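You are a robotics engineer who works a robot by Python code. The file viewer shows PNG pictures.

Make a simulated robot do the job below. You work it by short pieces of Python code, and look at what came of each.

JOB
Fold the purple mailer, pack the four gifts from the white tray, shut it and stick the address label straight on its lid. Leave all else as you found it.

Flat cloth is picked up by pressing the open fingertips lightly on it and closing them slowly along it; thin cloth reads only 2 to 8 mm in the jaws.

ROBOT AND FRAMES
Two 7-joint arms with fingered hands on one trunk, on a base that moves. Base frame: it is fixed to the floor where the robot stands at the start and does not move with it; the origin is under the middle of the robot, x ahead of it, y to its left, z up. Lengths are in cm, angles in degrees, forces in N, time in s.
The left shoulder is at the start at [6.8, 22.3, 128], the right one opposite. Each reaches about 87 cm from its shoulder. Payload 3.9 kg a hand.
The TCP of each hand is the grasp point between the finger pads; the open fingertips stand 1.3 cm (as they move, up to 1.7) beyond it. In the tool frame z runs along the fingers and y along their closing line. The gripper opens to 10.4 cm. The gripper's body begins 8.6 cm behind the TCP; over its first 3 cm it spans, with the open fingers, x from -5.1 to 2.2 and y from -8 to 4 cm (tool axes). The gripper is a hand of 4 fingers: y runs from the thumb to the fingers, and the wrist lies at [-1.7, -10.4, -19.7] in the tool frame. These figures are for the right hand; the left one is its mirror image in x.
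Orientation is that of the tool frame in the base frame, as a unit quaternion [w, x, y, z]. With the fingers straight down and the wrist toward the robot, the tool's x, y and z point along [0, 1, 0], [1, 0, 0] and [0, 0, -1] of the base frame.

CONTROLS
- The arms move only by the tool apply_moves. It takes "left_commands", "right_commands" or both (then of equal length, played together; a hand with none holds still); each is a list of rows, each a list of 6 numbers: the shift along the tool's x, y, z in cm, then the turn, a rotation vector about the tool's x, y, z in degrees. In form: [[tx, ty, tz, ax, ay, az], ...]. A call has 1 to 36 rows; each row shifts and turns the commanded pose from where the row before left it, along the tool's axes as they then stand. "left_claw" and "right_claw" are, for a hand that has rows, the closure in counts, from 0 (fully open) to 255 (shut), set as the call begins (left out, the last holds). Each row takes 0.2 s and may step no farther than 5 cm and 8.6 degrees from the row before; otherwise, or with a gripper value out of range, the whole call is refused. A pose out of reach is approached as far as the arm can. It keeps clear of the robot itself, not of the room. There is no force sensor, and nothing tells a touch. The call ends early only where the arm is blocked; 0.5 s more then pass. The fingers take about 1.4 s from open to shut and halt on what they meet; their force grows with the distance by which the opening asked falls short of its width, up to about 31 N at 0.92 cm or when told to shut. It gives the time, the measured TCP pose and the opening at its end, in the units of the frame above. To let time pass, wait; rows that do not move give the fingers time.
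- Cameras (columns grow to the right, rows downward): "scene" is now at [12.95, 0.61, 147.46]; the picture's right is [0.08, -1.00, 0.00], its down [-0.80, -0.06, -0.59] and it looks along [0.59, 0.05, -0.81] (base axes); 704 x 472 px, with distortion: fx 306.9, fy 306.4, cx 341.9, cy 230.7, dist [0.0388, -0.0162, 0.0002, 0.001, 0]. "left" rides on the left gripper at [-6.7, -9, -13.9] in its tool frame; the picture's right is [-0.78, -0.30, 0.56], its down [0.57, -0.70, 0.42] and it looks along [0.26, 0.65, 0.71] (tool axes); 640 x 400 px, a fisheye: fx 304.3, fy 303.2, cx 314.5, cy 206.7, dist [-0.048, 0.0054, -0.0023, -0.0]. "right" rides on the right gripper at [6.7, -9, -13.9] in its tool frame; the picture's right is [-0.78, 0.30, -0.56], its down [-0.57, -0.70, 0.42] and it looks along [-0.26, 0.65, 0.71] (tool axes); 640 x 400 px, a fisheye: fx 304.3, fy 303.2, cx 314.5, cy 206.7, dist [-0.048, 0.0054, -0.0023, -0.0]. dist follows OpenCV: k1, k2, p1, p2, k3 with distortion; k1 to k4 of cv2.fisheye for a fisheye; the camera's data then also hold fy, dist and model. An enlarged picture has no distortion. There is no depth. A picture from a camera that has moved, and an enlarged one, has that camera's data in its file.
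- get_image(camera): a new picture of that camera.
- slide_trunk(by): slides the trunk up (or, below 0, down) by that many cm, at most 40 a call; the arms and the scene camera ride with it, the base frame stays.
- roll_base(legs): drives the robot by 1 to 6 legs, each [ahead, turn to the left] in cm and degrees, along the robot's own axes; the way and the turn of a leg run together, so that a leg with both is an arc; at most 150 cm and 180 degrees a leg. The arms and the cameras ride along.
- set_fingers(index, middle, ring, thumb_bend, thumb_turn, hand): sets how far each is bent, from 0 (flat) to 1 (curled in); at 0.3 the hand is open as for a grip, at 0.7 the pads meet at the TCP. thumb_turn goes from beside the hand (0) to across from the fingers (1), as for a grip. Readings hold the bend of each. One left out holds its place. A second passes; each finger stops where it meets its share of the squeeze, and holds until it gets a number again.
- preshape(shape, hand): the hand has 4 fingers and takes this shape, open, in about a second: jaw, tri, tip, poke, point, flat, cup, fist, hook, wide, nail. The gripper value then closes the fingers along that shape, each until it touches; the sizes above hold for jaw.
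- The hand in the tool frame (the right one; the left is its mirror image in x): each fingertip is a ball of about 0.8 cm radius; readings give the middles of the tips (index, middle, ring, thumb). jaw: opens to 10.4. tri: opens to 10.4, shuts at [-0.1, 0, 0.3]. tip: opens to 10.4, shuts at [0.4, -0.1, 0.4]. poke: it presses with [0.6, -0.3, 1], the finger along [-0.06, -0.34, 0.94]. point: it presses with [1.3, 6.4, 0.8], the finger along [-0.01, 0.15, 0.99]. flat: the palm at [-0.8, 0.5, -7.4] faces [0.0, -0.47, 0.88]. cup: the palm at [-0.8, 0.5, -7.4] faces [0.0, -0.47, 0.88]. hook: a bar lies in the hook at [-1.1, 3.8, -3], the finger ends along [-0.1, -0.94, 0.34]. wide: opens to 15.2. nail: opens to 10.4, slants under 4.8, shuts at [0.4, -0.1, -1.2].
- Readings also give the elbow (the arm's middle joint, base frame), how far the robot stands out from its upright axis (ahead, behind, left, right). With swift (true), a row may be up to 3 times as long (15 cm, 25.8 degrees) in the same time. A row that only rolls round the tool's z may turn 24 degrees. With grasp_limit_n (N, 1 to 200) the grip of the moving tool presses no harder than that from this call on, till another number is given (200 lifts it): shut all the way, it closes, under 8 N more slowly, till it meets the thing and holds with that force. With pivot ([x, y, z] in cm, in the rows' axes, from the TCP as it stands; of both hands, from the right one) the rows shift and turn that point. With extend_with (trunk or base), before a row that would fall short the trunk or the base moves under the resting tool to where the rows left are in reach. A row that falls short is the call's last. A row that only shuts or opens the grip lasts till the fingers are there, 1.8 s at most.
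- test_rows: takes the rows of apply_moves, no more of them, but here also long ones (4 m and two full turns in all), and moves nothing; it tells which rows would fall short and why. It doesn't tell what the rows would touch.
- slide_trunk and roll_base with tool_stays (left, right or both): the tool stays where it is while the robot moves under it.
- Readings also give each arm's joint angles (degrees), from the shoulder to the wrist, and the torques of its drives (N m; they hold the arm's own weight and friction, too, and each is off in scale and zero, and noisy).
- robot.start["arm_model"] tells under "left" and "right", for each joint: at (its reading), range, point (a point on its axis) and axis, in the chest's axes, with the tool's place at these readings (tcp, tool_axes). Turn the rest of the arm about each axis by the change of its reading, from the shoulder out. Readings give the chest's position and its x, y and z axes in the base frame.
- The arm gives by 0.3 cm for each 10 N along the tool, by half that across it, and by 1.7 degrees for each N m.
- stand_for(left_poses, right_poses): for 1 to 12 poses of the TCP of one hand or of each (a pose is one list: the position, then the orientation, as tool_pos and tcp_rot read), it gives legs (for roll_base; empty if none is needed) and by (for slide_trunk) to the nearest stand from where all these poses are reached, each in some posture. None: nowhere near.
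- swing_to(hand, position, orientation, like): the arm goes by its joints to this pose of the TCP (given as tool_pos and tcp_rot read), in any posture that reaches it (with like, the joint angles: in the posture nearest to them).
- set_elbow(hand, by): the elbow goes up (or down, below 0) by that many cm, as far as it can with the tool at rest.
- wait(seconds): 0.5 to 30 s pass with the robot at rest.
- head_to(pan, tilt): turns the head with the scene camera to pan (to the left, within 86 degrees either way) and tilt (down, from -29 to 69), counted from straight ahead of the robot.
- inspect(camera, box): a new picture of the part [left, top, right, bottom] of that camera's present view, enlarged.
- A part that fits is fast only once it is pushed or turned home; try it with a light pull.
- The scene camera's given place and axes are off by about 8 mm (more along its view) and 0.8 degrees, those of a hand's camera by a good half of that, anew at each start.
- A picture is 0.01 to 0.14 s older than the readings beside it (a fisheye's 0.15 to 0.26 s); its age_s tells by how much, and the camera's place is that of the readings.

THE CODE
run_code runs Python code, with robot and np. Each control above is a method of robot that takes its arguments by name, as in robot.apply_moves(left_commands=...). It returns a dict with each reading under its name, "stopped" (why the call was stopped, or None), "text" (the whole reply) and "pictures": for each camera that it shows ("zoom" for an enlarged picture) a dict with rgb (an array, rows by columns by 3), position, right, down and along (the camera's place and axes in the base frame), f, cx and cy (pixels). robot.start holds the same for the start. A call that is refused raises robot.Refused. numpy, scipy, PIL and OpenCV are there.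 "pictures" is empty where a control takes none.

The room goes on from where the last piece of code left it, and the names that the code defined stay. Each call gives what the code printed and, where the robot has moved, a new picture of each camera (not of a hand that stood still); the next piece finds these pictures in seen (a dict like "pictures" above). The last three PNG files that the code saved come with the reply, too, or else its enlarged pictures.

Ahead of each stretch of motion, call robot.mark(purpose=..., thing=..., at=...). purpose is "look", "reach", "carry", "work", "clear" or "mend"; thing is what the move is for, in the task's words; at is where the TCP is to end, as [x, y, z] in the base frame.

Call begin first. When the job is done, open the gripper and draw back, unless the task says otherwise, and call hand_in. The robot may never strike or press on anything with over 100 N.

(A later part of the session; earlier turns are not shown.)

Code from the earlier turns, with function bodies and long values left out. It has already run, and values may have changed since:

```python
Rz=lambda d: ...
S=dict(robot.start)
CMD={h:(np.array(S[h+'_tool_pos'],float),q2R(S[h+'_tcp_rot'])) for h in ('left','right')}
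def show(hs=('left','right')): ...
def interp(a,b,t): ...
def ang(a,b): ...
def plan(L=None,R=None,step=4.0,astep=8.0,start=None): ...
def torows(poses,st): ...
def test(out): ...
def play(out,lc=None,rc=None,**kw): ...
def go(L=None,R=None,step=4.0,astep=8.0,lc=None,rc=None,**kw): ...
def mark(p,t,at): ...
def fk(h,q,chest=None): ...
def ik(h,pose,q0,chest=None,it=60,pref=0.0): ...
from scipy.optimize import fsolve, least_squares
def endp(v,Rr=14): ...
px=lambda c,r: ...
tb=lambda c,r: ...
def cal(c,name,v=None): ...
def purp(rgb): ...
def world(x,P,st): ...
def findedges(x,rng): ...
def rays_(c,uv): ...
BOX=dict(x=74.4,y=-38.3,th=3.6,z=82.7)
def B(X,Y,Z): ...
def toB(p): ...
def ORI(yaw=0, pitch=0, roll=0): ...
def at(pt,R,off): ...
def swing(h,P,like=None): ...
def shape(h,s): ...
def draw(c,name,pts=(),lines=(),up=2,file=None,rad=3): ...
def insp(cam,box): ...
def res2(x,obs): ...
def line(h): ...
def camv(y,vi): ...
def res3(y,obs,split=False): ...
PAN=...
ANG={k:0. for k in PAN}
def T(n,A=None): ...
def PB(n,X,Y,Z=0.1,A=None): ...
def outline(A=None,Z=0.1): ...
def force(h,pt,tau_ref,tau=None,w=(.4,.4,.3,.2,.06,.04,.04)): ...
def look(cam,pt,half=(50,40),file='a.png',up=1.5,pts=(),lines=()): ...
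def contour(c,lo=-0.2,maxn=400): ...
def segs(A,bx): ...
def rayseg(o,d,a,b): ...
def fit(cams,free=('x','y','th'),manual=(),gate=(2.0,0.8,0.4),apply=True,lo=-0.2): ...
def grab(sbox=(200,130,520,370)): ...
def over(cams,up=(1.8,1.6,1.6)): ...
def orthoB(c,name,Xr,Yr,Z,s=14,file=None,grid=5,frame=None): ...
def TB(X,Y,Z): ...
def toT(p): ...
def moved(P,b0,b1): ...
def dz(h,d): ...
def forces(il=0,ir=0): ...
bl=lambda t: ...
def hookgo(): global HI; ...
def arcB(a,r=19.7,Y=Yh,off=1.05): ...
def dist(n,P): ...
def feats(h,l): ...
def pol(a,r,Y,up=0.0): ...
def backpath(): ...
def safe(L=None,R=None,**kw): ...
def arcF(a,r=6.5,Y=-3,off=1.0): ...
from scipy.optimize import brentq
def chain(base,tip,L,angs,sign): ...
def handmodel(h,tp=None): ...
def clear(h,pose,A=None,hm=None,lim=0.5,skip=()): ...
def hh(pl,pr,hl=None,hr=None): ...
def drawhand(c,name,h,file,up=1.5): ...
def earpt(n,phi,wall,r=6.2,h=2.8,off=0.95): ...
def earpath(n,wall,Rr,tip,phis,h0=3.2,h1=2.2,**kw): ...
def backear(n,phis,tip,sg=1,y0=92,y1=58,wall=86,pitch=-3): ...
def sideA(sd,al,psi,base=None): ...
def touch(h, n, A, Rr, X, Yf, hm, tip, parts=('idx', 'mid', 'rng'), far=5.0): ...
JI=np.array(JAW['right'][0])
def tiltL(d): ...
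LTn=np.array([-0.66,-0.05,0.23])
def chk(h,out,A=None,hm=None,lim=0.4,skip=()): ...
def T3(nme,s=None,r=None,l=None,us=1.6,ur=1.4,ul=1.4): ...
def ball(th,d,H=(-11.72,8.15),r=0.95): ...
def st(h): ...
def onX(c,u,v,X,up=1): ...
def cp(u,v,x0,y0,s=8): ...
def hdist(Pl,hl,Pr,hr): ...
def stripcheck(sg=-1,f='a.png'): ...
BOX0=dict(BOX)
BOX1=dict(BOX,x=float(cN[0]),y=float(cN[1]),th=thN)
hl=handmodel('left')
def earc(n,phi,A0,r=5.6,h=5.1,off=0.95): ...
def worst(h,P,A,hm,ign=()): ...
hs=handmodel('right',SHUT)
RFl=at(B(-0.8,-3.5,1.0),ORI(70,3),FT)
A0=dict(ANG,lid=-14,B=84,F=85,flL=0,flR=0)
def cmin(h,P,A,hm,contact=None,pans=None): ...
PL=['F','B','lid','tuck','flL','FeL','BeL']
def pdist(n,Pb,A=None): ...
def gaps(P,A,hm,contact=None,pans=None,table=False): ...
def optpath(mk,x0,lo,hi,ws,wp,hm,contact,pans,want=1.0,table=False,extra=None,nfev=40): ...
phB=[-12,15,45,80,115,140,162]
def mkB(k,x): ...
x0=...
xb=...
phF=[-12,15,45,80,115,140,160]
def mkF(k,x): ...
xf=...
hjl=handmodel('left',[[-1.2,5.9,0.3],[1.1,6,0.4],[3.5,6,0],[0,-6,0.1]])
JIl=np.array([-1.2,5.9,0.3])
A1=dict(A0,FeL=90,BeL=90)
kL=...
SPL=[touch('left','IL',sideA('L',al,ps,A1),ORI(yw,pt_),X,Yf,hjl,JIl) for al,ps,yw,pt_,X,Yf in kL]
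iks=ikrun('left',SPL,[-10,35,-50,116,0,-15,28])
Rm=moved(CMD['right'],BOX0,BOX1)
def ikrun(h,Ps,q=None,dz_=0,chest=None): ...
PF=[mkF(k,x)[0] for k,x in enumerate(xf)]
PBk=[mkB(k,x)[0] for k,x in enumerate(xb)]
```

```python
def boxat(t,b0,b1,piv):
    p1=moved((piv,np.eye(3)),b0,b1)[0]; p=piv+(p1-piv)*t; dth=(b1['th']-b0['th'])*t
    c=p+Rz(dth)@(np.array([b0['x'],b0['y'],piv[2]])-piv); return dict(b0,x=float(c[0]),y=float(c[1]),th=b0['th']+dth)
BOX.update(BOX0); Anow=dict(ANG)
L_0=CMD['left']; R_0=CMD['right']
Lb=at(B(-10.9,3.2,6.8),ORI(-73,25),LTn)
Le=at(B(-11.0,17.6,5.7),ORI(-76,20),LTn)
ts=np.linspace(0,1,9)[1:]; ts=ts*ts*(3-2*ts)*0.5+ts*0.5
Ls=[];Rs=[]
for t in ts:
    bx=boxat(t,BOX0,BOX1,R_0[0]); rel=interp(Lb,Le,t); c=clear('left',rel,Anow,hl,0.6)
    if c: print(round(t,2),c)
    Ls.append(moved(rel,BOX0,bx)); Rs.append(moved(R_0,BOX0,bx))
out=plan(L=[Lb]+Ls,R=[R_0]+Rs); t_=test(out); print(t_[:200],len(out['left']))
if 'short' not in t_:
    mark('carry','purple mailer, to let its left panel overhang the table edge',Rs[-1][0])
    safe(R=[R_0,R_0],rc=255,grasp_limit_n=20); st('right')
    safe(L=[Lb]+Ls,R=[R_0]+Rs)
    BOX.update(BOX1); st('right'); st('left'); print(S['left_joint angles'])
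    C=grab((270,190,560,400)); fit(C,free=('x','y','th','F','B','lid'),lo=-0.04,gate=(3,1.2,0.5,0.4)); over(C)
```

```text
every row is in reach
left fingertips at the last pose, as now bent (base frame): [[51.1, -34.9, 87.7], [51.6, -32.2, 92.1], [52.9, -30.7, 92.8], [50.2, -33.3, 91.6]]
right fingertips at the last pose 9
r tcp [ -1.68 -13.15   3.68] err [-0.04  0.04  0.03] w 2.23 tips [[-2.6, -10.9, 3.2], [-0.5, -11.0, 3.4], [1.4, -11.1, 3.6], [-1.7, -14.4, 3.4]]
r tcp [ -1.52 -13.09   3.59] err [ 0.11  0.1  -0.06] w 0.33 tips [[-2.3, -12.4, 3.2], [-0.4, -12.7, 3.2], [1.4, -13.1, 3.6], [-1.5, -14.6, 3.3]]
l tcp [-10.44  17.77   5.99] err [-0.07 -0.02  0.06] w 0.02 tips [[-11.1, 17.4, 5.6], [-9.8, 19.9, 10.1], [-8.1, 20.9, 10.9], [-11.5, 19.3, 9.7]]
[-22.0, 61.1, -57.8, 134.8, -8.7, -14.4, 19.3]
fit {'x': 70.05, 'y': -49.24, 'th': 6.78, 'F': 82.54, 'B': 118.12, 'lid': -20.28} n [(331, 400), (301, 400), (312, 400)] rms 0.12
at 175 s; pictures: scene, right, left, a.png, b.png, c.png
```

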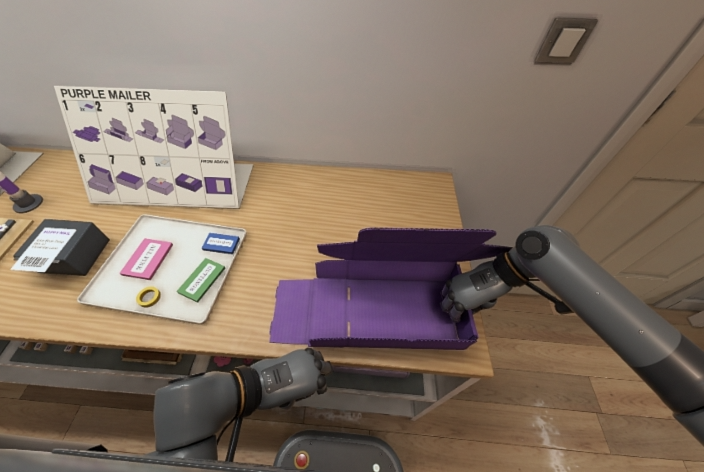

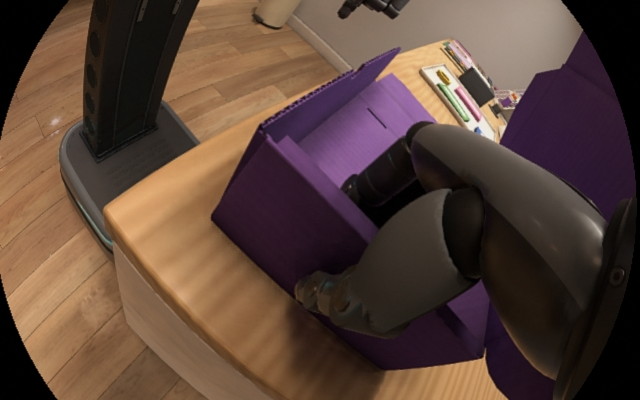

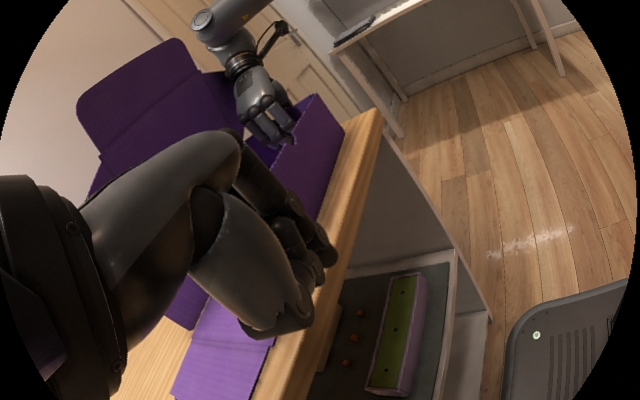

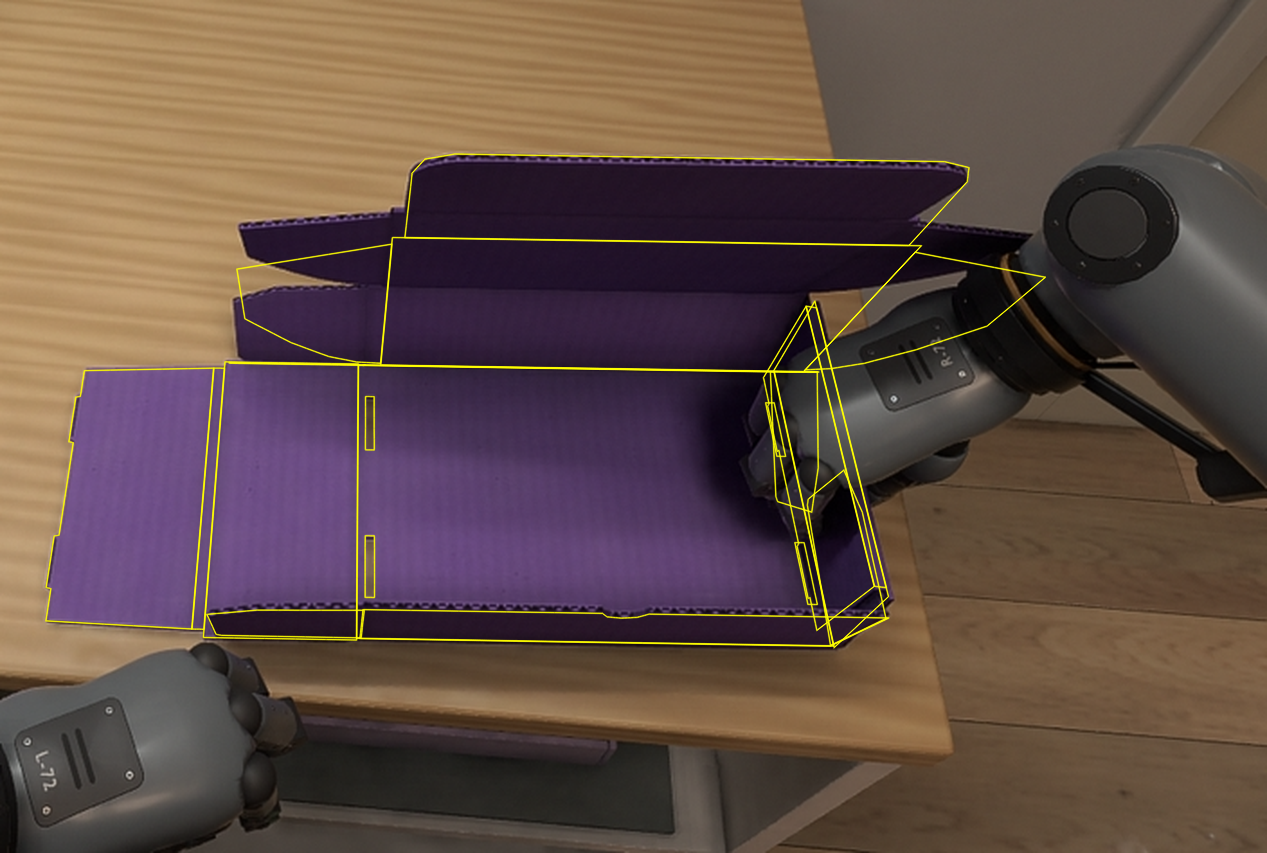

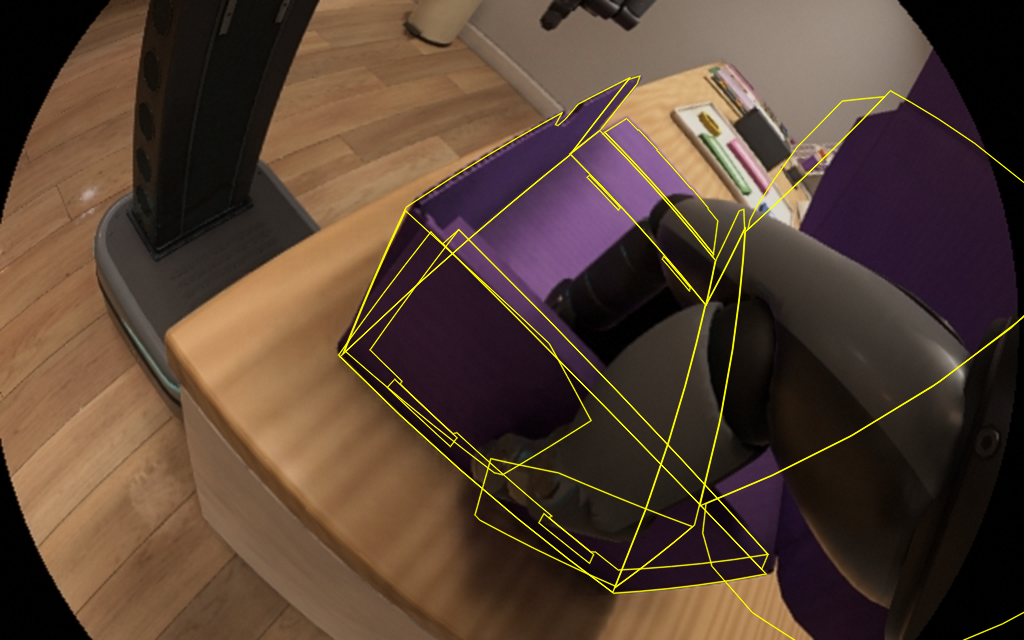

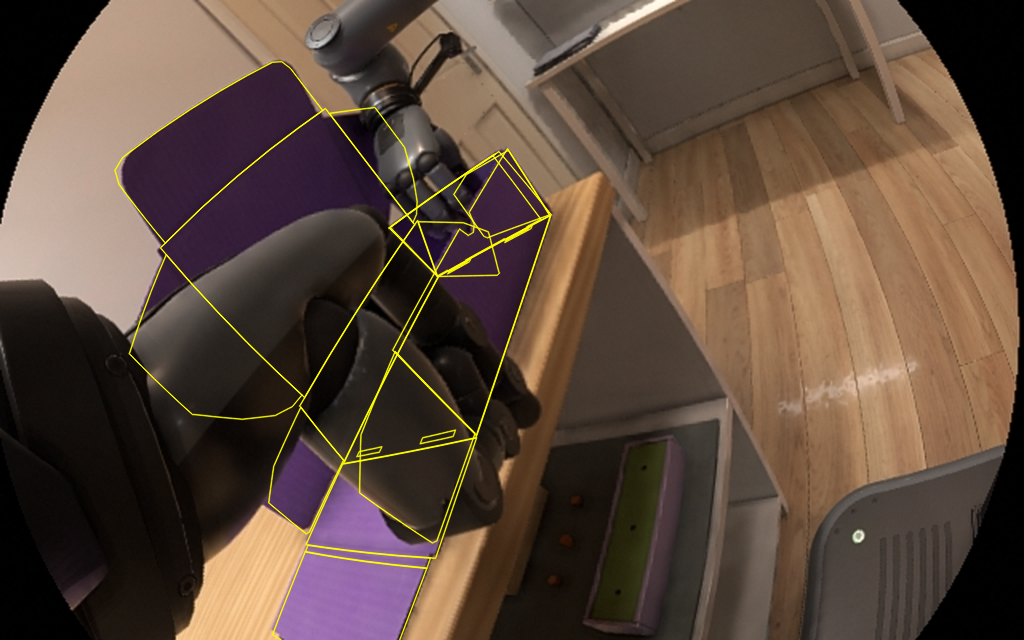

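```python
ANG.update(B=86,lid=24)
fit(C,free=('x','y','th','F','B','lid','flR'),lo=-0.04)
st('right'); st('left'); print(toT(B(0,0,0)),toT(B(-7.3,28.5,0)))
z3=look('scene',B(-4,-11,4),(22,22),'a.png',1.3,lines=())
z4=look('left',B(0,-11,5),(45,45),'b.png',1.3)
z5=look('right',B(-7,-12,6),(70,70),'c.png',1.0,lines=outline())
```

```text
fit {'x': 69.96, 'y': -49.35, 'th': 6.56, 'F': 83.45, 'B': 85.28, 'lid': 23.5, 'flR': -2.54} n [(400, 400), (319, 400), (317, 400)] rms 0.11 
r tcp [ -1.66 -11.45   3.59] err [ 0.09  0.12 -0.06] w 0.33 tips [[-2.5, -10.9, 3.2], [-0.7, -10.8, 3.2], [1.2, -10.9, 3.6], [-1.4, -12.9, 3.3]]
l tcp [-16.56  16.99   5.99] err [-0.07 -0.04  0.06] w 0.02 tips [[-17.1, 16.5, 5.6], [-16.4, 19.2, 10.1], [-14.9, 20.6, 10.9], [-18.0, 18.3, 9.7]]
[ -5.81 -10.59   0.  ] [-14.82  17.42   0.  ]
at 175 s; pictures: a.png, b.png, c.png
```

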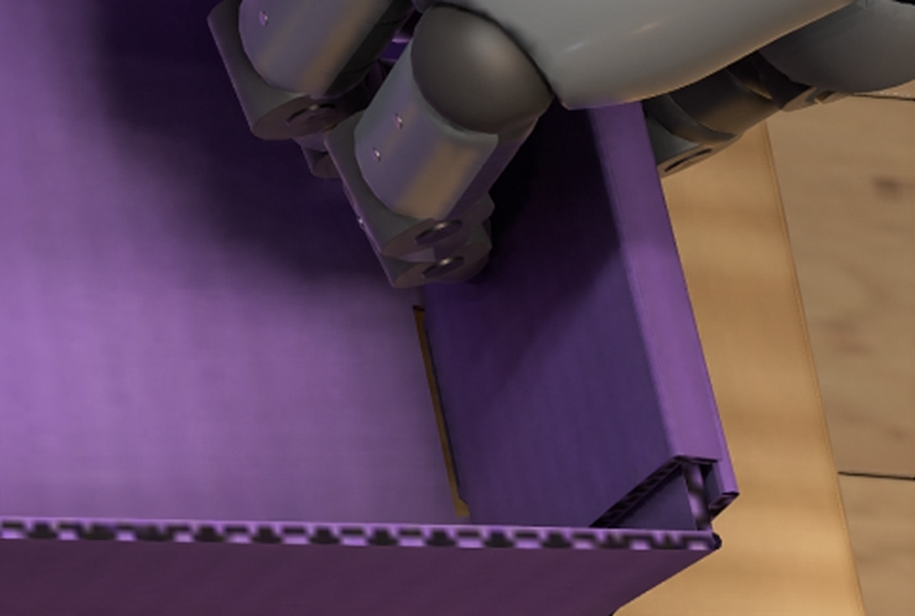

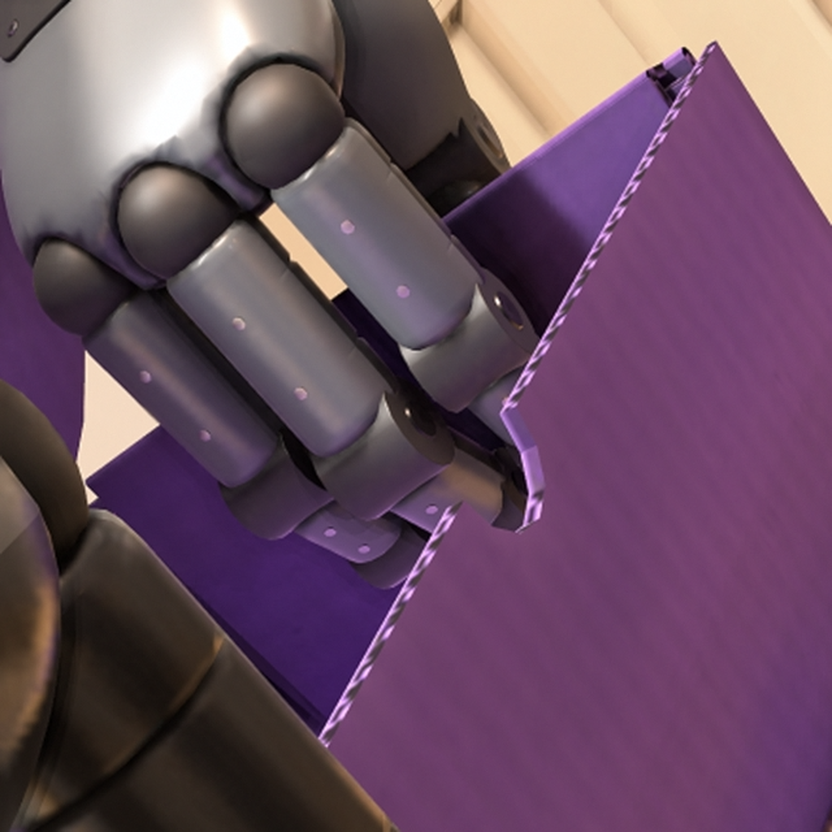

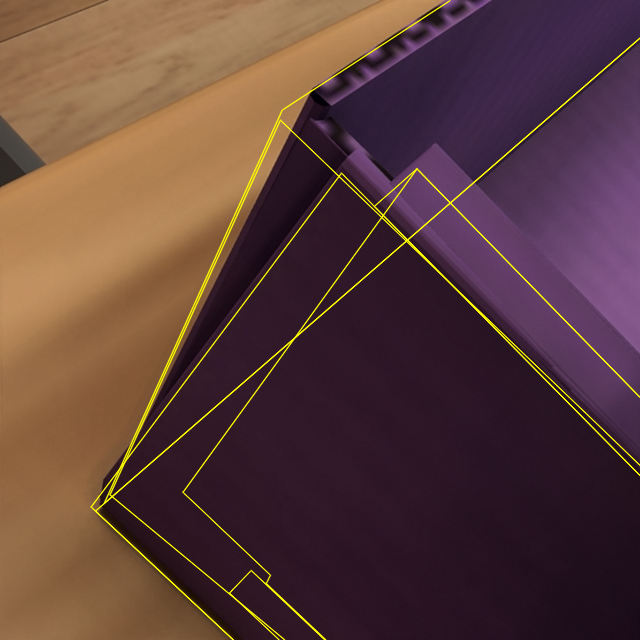

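```python
BOXa=dict(BOX); piv=B(-1,-11.9,3.5)
def rotb(b0,piv,d):
    c=piv+Rz(d)@(np.array([b0['x'],b0['y'],piv[2]])-piv); return dict(b0,x=float(c[0]),y=float(c[1]),th=b0['th']+d)
BOXb=rotb(BOXa,piv,11.8)
Ra=ORI(-68,20)
W1=[at(B(-13.5,14,9.6),ORI(-66,20),LTn),at(B(-9.0,11.3,10.2),Ra,LTn),at(B(-6.6,10.3,9.0),Ra,LTn),at(B(-6.4,10,6.6),Ra,LTn)]
Pc=at(B(-7.55,10,6.6),Ra,LTn)
W2=[(moved(Pc,BOXa,rotb(BOXa,piv,d))[0],Rz(d*0.3)@Ra) for d in(0,4,8,11.8)]
out=plan(L=W1); chk('left',out,hm=hl,lim=0.5)
BOX.update(BOXb); print(clear('left',W2[-1],None,hl,0.6)); BOX.update(BOXa)
t_=test(plan(L=W1+W2)); print(t_[:100])
mark('reach','front wall of the purple mailer',W1[-1][0]); safe(L=W1)
mark('carry','purple mailer, to let its left panel overhang the table edge',W2[-1][0]); safe(L=W2,step=1.6)
BOX.update(BOXb); 
C=grab((270,190,560,400)); fit(C,free=('x','y','th'),lo=-0.04,gate=(3,1.2,0.5)); fit(C,free=('x','y','th','F','B','lid'),lo=-0.04,gate=(0.8,0.4)); over(C); st('right'); st('left'); print(toT(B(0,0,0)),toT(B(-7.3,28.5,0)))
```

```text
l 5 {'F:th1': 0.4, 'FeL:th1': 0.5}
{'F:idx2': 0.2, 'F:idx3': 0.1, 'F:th1': -0.0, 'F:th2': 0.1, 'FeL:th1': -0.0, 'FeL:th2': 0.0}
every row is in reach
left fingertips at the last pose, as now bent (base frame): [[57.2, -42.7, 88.
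fit {'x': 67.74, 'y': -49.83, 'th': 17.78} n [(369, 400), (314, 400), (307, 400)] rms 0.15 
fit {'x': 67.77, 'y': -49.79, 'th': 17.8, 'F': 83.94, 'B': 84.15, 'lid': 25.49} n [(369, 400), (314, 400), (300, 400)] rms 0.11 
r tcp [ -1.7  -11.19   3.6 ] err [ 0.05  0.08 -0.05] w 0.16 tips [[-2.4, -10.8, 3.3], [-0.6, -10.8, 3.2], [1.3, -10.8, 3.4], [-1.4, -12.8, 3.3]]
l tcp [-7.41 10.26  6.94] err [-0.16 -0.12  0.11] w 0.02 tips [[-8.0, 9.9, 6.5], [-6.8, 12.4, 11.0], [-5.1, 13.4, 11.8], [-8.5, 11.8, 10.7]]
[ -8.02 -10.91   0.  ] [-22.32  14.81   0.  ]
at 178 s; pictures: scene, left, a.png, b.png, c.png
```

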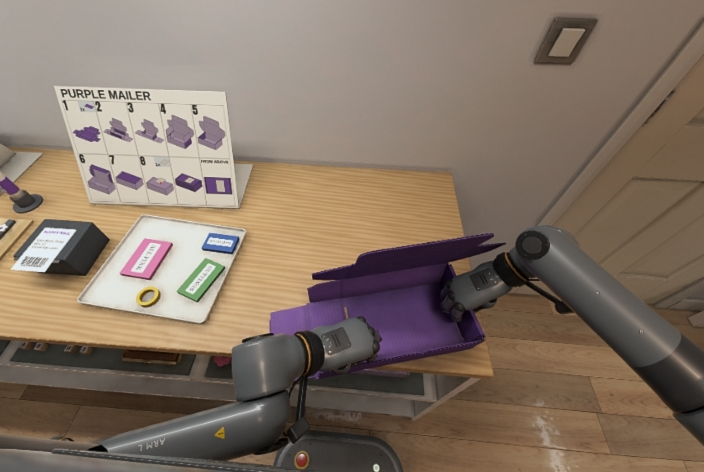

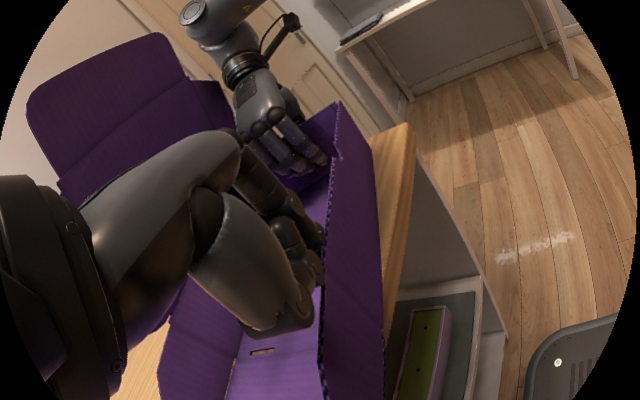

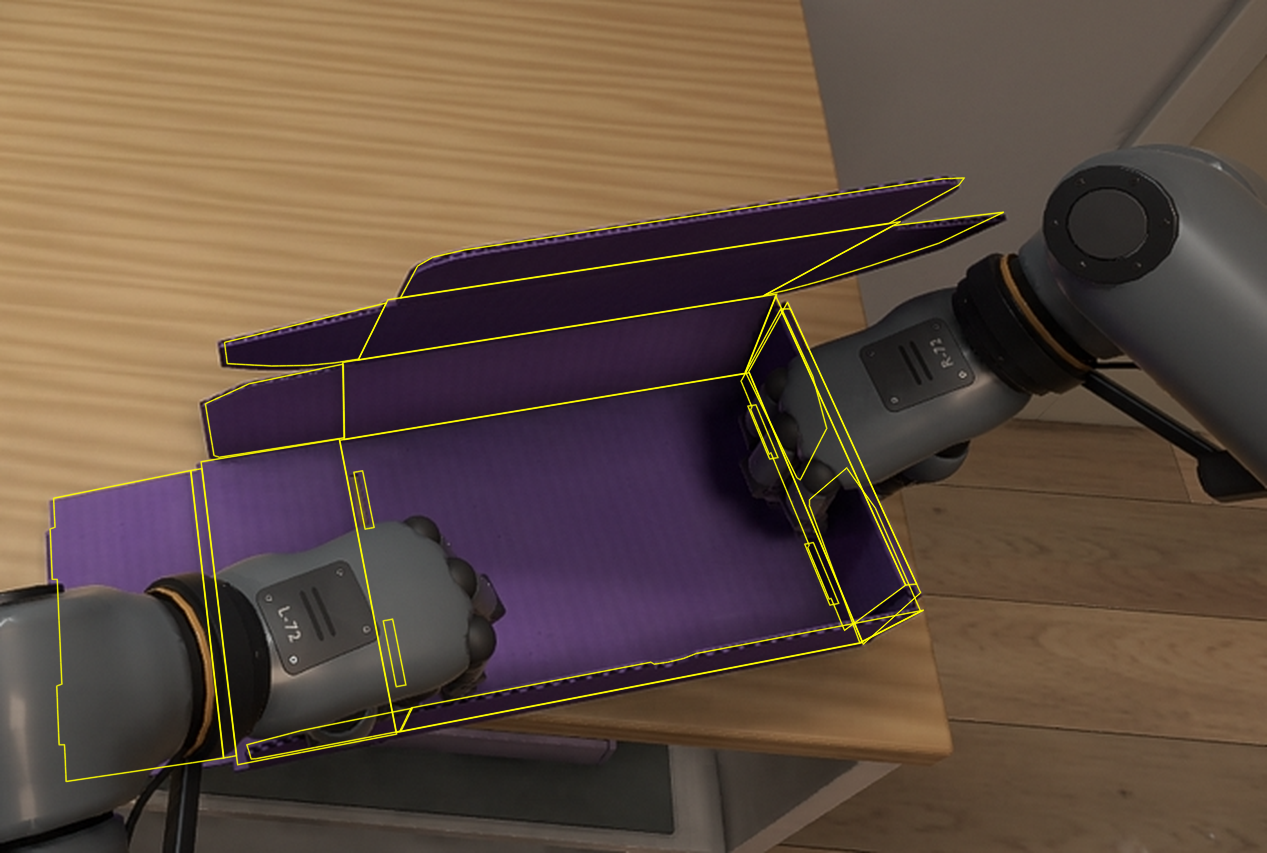

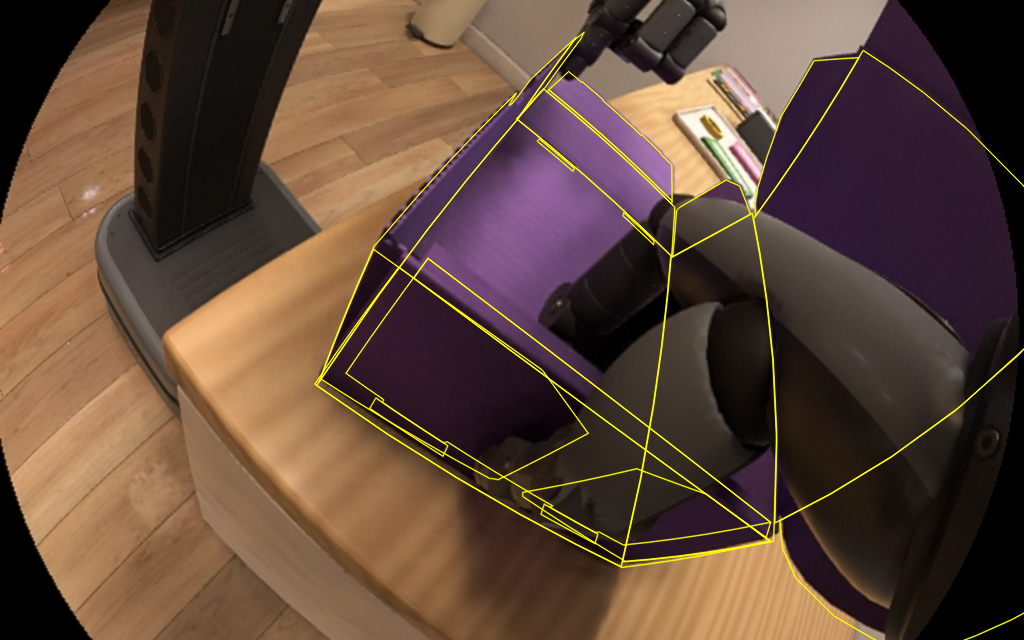

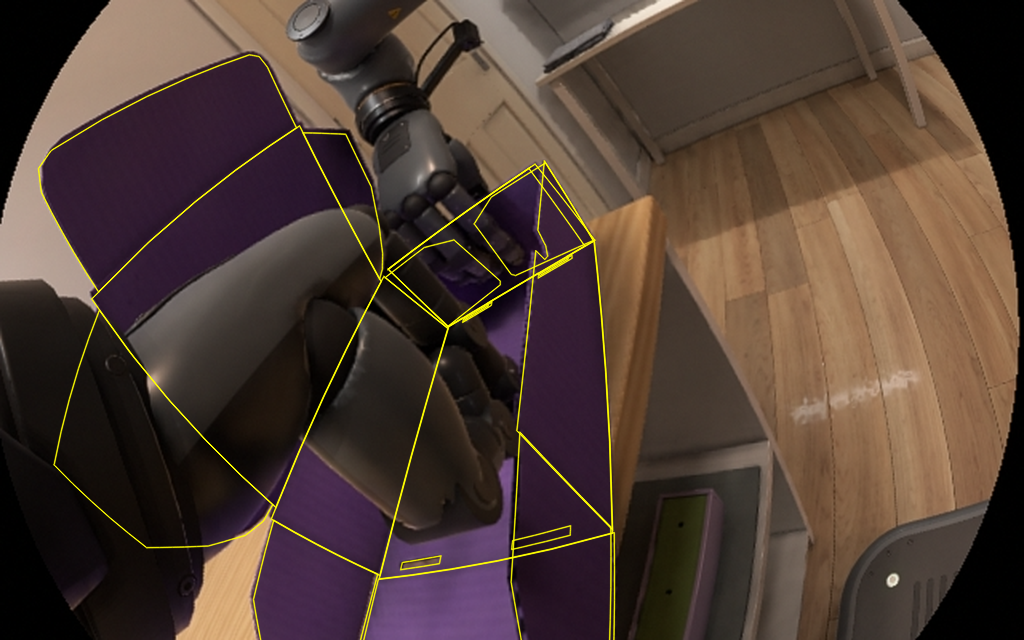

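```python
ANG.update(SR=82,IR=97)
A0=dict(ANG,lid=-14,B=83,F=84,flL=0,flR=0)
def mkB(k,x):
    p,A=earc('BeL',phB[k],A0,h=x[3],r=x[4]); return at(p,ORI(*x[:3]),LTn),A
phB=[-12,15,45,80,115,140,160]
x0=[[-80,30,3,5.3,6],[-75,28,3,5.3,5.8],[-68,25,3,5.3,5.6],[-62,22,5,5.3,5.6],[-56,20,8,5.3,5.6],[-52,20,10,5.3,5.6],[-48,20,14,5.3,5.6]]
xb=optpath(mkB,x0,[-110,0,-20,4.0,4.5],[-46,50,20,5.9,6.4],[.01,.02,.02,.3,.3],[.004,.015,.005,.1,.1],hl,{'BeL':['idx3','idx2']},PL,want=0.9)
PBk=[mkB(k,x)[0] for k,x in enumerate(xb)]
Rl=ORI(-68,24,3)
Xp=brentq(lambda X: gaps(at(B(X,7,11.5),Rl,LTn),A0,hl,None,['lid','tuck']).min()-0.0,0,7.6) if gaps(at(B(7.6,7,11.5),Rl,LTn),A0,hl,None,['lid','tuck']).min()<0 else None
print('Xp',Xp,clear('left',at(B(Xp,7,11.5),Rl,LTn),A0,hl,0.6))
X1=brentq(lambda X: gaps(at(B(X,7,11.5),Rl,LTn),ANG,hl,None,['lid','tuck']).min()-0.0,-8,0.2); print('first touch',X1,clear('left',at(B(X1,7,11.5),Rl,LTn),ANG,hl,0.6))
WL1=[at(B(-6.6,9.5,9.0),ORI(-74,21,1),LTn),at(B(-3.5,8,11.2),Rl,LTn)]
WL2=[at(B(Xp,7,11.5),Rl,LTn)]
WL3=[at(B(Xp-0.6,12,11.0),ORI(-72,27,3),LTn),at(B(7.6,17,10.0),ORI(-75,30,3),LTn),at(B(10.2,19.6,9.0),ORI(-77,32,3),LTn),at(B(11.0,19.0,6.9),ORI(*xb[0][:3]),LTn),PBk[0]]
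out=plan(L=WL3,start={'left':WL2[-1]},step=1.5); chk('left',out,A0,hl,0.6)
iks=ikrun('left',WL1+WL2+WL3+PBk[1:]); [print(i) for i in iks]
for k,x in enumerate(xb):
    P,A=mkB(k,x); print(phB[k],np.round(x,1),clear('left',P,A,hl,0.7))
RTop=lambda z: at(B(-1.2,-11.65,z),ORI(90,0),[-1.1,0.8,0.4])
print(hh(WL2[-1],RTop(9.1),hl,hs), clear('right',RTop(9.9),ANG,hs,0.6))
print(test(plan(L=WL1+WL2+WL3+PBk[1:],step=5))[:200])
```

```text
Xp 7.211267590050593 {'lid:rng1': 0.0, 'lid:rng2': 0.0}
first touch -0.3821210662995474 {'lid:rng1': 0.2, 'lid:palm': -0.0, 'tuck:palm': 0.3, 'flL:palm': 0.3}
l 0 {'lid:rng1': 0.1, 'lid:rng2': 0.1}
l 1 {'lid:rng1': 0.2, 'lid:rng2': 0.2, 'flL:rng1': 0.5, 'flL:rng2': 0.4}
l 2 {'lid:rng1': 0.4, 'lid:rng2': 0.4, 'flL:rng1': 0.3, 'flL:rng2': 0.3}
l 3 {'flL:rng1': 0.4, 'flL:rng2': 0.4}
l 4 {'flL:rng1': 0.1, 'flL:rng2': 0.1}
l 5 {'flL:rng1': -0.2, 'flL:rng2': -0.2, 'flL:rng3': 0.4}
l 6 {'flL:rng1': -0.5, 'flL:rng2': -0.5, 'flL:rng3': 0.5}
l 7 {'flL:rng1': -0.9, 'flL:rng2': -0.9}
l 8 {'flL:mid1': -0.2, 'flL:mid2': -0.2, 'flL:rng1': -0.0, 'flL:rng2': -0.0}
l 9 {'flL:mid1': -0.5, 'flL:mid2': -0.5}
l 10 {'flL:mid1': 0.5, 'flL:mid2': 0.5}
([0, 47, -68, 131, -8, -31, 29], 0.0, 13, 32)
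([1, 44, -66, 129, -17, -34, 37], 0.0, 15, 32)
([17, 46, -62, 120, 1, -29, 36], 0.0, 24, 38)
([13, 57, -61, 122, -1, -15, 38], 0.0, 22, 36)
([8, 64, -58, 119, 0, 0, 37], 0.0, 25, 38)
([10, 67, -58, 113, 2, 10, 37], 0.0, 31, 41)
([7, 61, -56, 111, 2, 5, 35], 0.0, 33, 42)
([7, 58, -56, 108, 2, 5, 33], 0.0, 36, 43)
([-2, 56, -51, 115, -2, -4, 31], 0.0, 29, 39)
([-9, 50, -49, 120, -10, -15, 30], 0.0, 24, 36)
([-12, 40, -51, 121, -20, -26, 30], 0.0, 23, 35)
([-12, 29, -54, 117, -28, -34, 30], 0.0, 27, 36)
([-12, 20, -54, 112, -36, -38, 31], 0.0, 32, 38)
([-12, 13, -52, 106, -44, -40, 34], 0.0, 36, 40)
-12 [-72.1  30.7   2.8   5.5   6.4] {'BeL:idx2': -0.2, 'BeL:idx3': -0.2}
15 [-69.3  28.1   4.6   5.4   6.2] {'BeL:idx2': -0.4, 'BeL:idx3': -0.3}
45 [-65.6  25.6   6.5   5.4   6.1] {'BeL:idx2': -0.5, 'BeL:idx3': -0.5}
80 [-61.6  23.4   8.6   5.4   6. ] {'BeL:idx2': -0.5, 'BeL:idx3': -0.5}
115 [-57.4  22.   11.    5.4   5.9] {'BeL:idx2': -0.4, 'BeL:idx3': -0.3}
140 [-53.5  21.7  13.5   5.4   5.9] {'BeL:idx2': -0.2, 'BeL:idx3': -0.2}
160 [-49.9  22.3  16.3   5.4   5.9] {'BeL:idx2': 0.1, 'BeL:idx3': -0.2}
(15.1, 'idx1', 'rng1') {}
every row is in reach
left fingertips at the last pose, as now bent (base frame): [[71.2, -41.8, 87.9], [69.4, -40.2, 92.4], [69.6, -38.4, 93.6], [68.9, -41.7, 91.5]]
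at 178 s; pictures: scene
```

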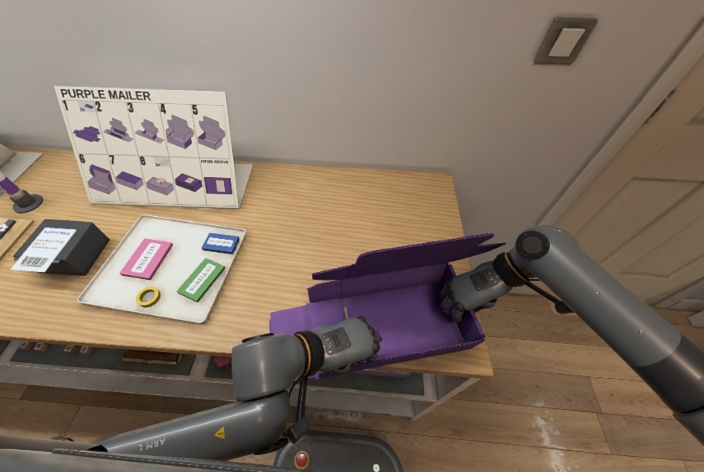

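```python
RS=ORI(90,0)
mark('work','top of the right wall, to seat the tabs',RTop(8.2)[0])
safe(R=[(B(-1.5,-11.7,3.7),RS),(B(-1.45,-11.9,6.5),RS),(B(-1.4,-12.0,9.6),RS),(B(-1.3,-12.2,10.5),RS)],L=[at(B(-6.9,9.8,6.8),ORI(-76,20),LTn),WL1[0]],rc=178,step=[0.3,3,3.2,1])
safe(R=[RTop(10.0),RTop(9.9),RTop(9.6)],rc=255,step=0.2); st('right')
za=look('scene',B(-5,-11.6,4),(20,20),'a.png',1.2)
safe(R=[RTop(8.0)],step=0.55); st('right'); line('right')
zb=look('scene',B(-5,-11.6,4),(20,20),'b.png',1.2)
z4=look('left',B(0,-11,7),(45,45),'c.png',1.3)
```

```text
r tcp [ -2.23 -12.52   9.95] err [ 0.07 -0.07 -0.05] w 0.01 tips [[-2.9, -12.0, 9.5], [-1.1, -12.1, 9.5], [0.7, -12.1, 9.8], [-2.1, -12.7, 9.8]]
r tcp [ -2.13 -12.27   9.33] err [0.17 0.18 0.93] w 0.01 tips [[-2.8, -11.9, 8.9], [-1.0, -11.9, 9.1], [0.8, -11.9, 9.2], [-2.0, -12.5, 9.2]]
r cmdz 90.40 err [0.11 0.22 0.93] [ 0.05 -0.34  0.14] tau [3.51, 7.57, 2.74, 2.01, -1.62, -0.14, -0.32] tips [0.68, 0.36, 0.45] [-0.17, -0.22, 0.18]
at 185 s; pictures: scene, right, left, a.png, b.png, c.png
```

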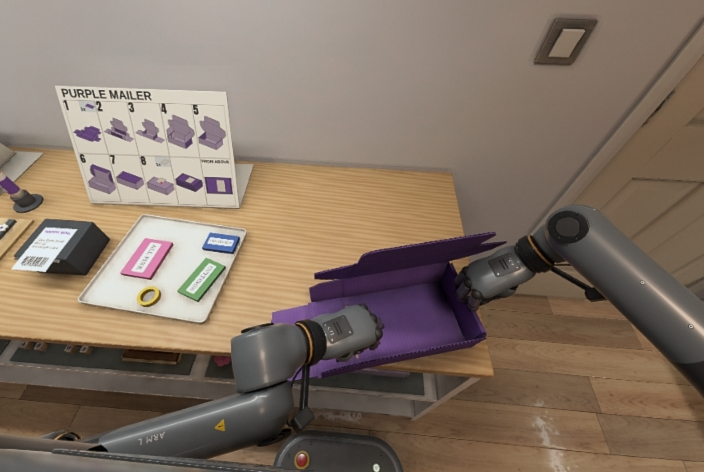

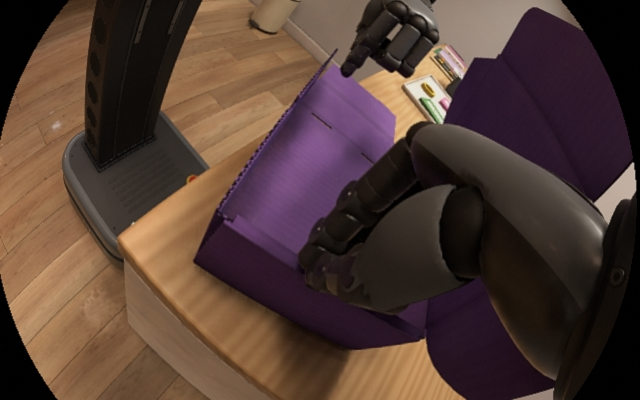

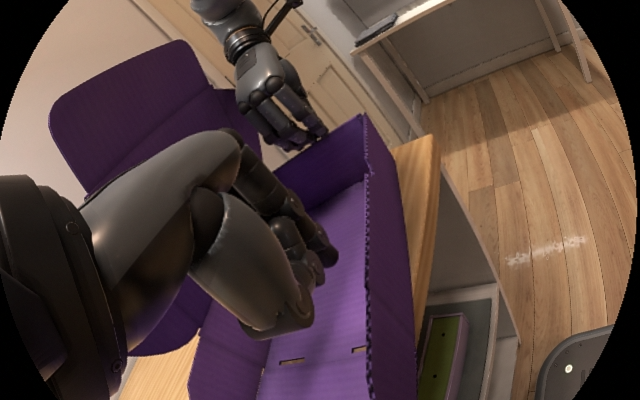

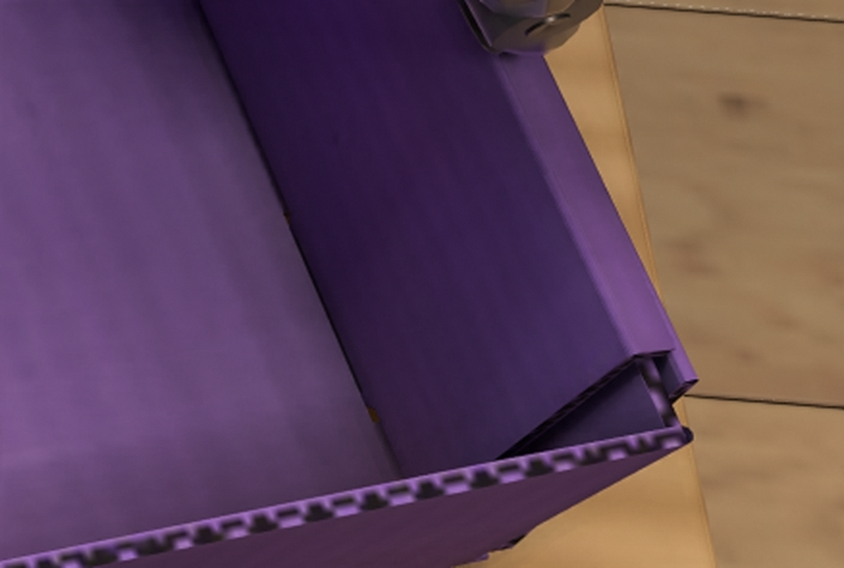

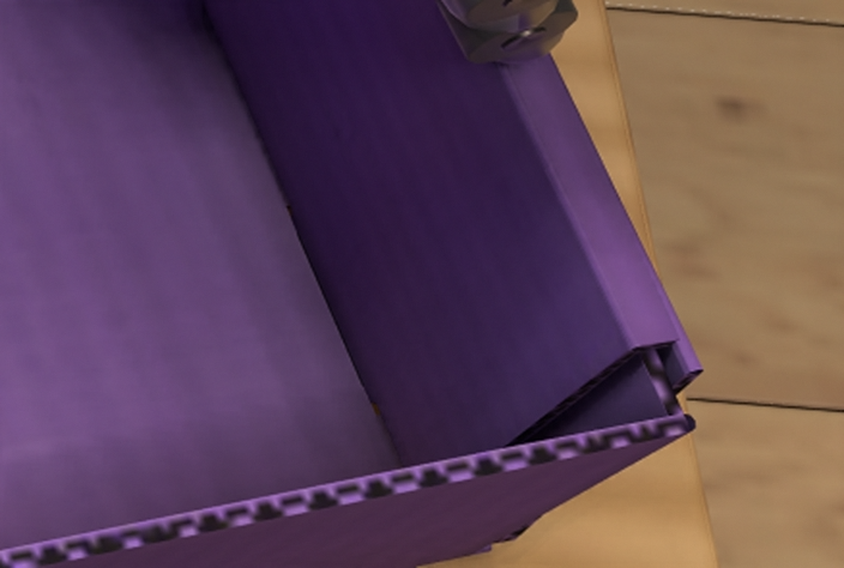

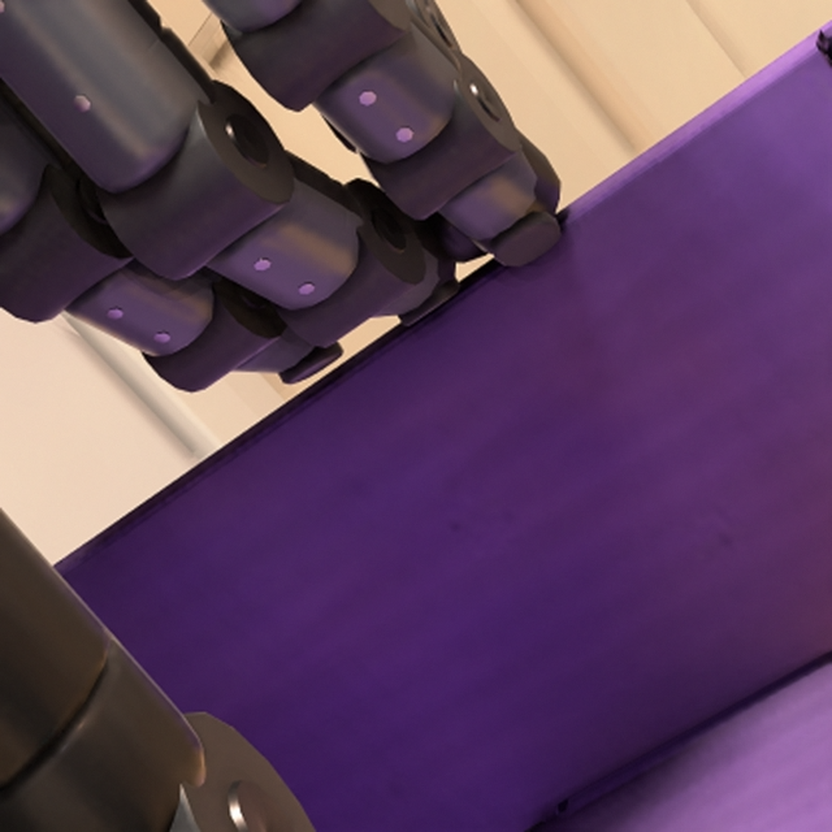

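```python
mark('work','lid of the purple mailer, pushed back out of the way',WL2[-1][0])
safe(L=[WL1[1],at(B(-0.6,7.2,11.5),Rl,LTn),WL2[0]],step=[4,4,2.2])
ANG.update(lid=-14,B=83)
C=grab((270,150,560,400)); fit(C,free=('x','y','th','F','B','lid','flL','flR'),lo=-0.04,gate=(2,0.8,0.4)); over(C); st('right'); st('left')
```

```text
fit {'x': 68.45, 'y': -49.94, 'th': 17.15, 'F': 83.83, 'B': 82.48, 'lid': -10.49, 'flL': -3.26, 'flR': 2.97} n [(325, 400), (290, 400), (360, 400)] rms 0.13 
r tcp [ -2.54 -11.94   9.3 ] err [0.22 0.19 0.9 ] w 0.01 tips [[-3.2, -11.7, 9.0], [-1.4, -11.8, 9.0], [0.4, -11.5, 9.2], [-2.5, -12.3, 9.1]]
l tcp [ 7.11  7.63 11.78] err [ 0.01 -0.1   0.02] w 0.02 tips [[6.6, 7.2, 11.4], [7.0, 10.0, 15.8], [8.5, 11.4, 16.6], [5.5, 9.1, 15.3]]
at 188 s; pictures: scene, left, a.png, b.png, c.png
```

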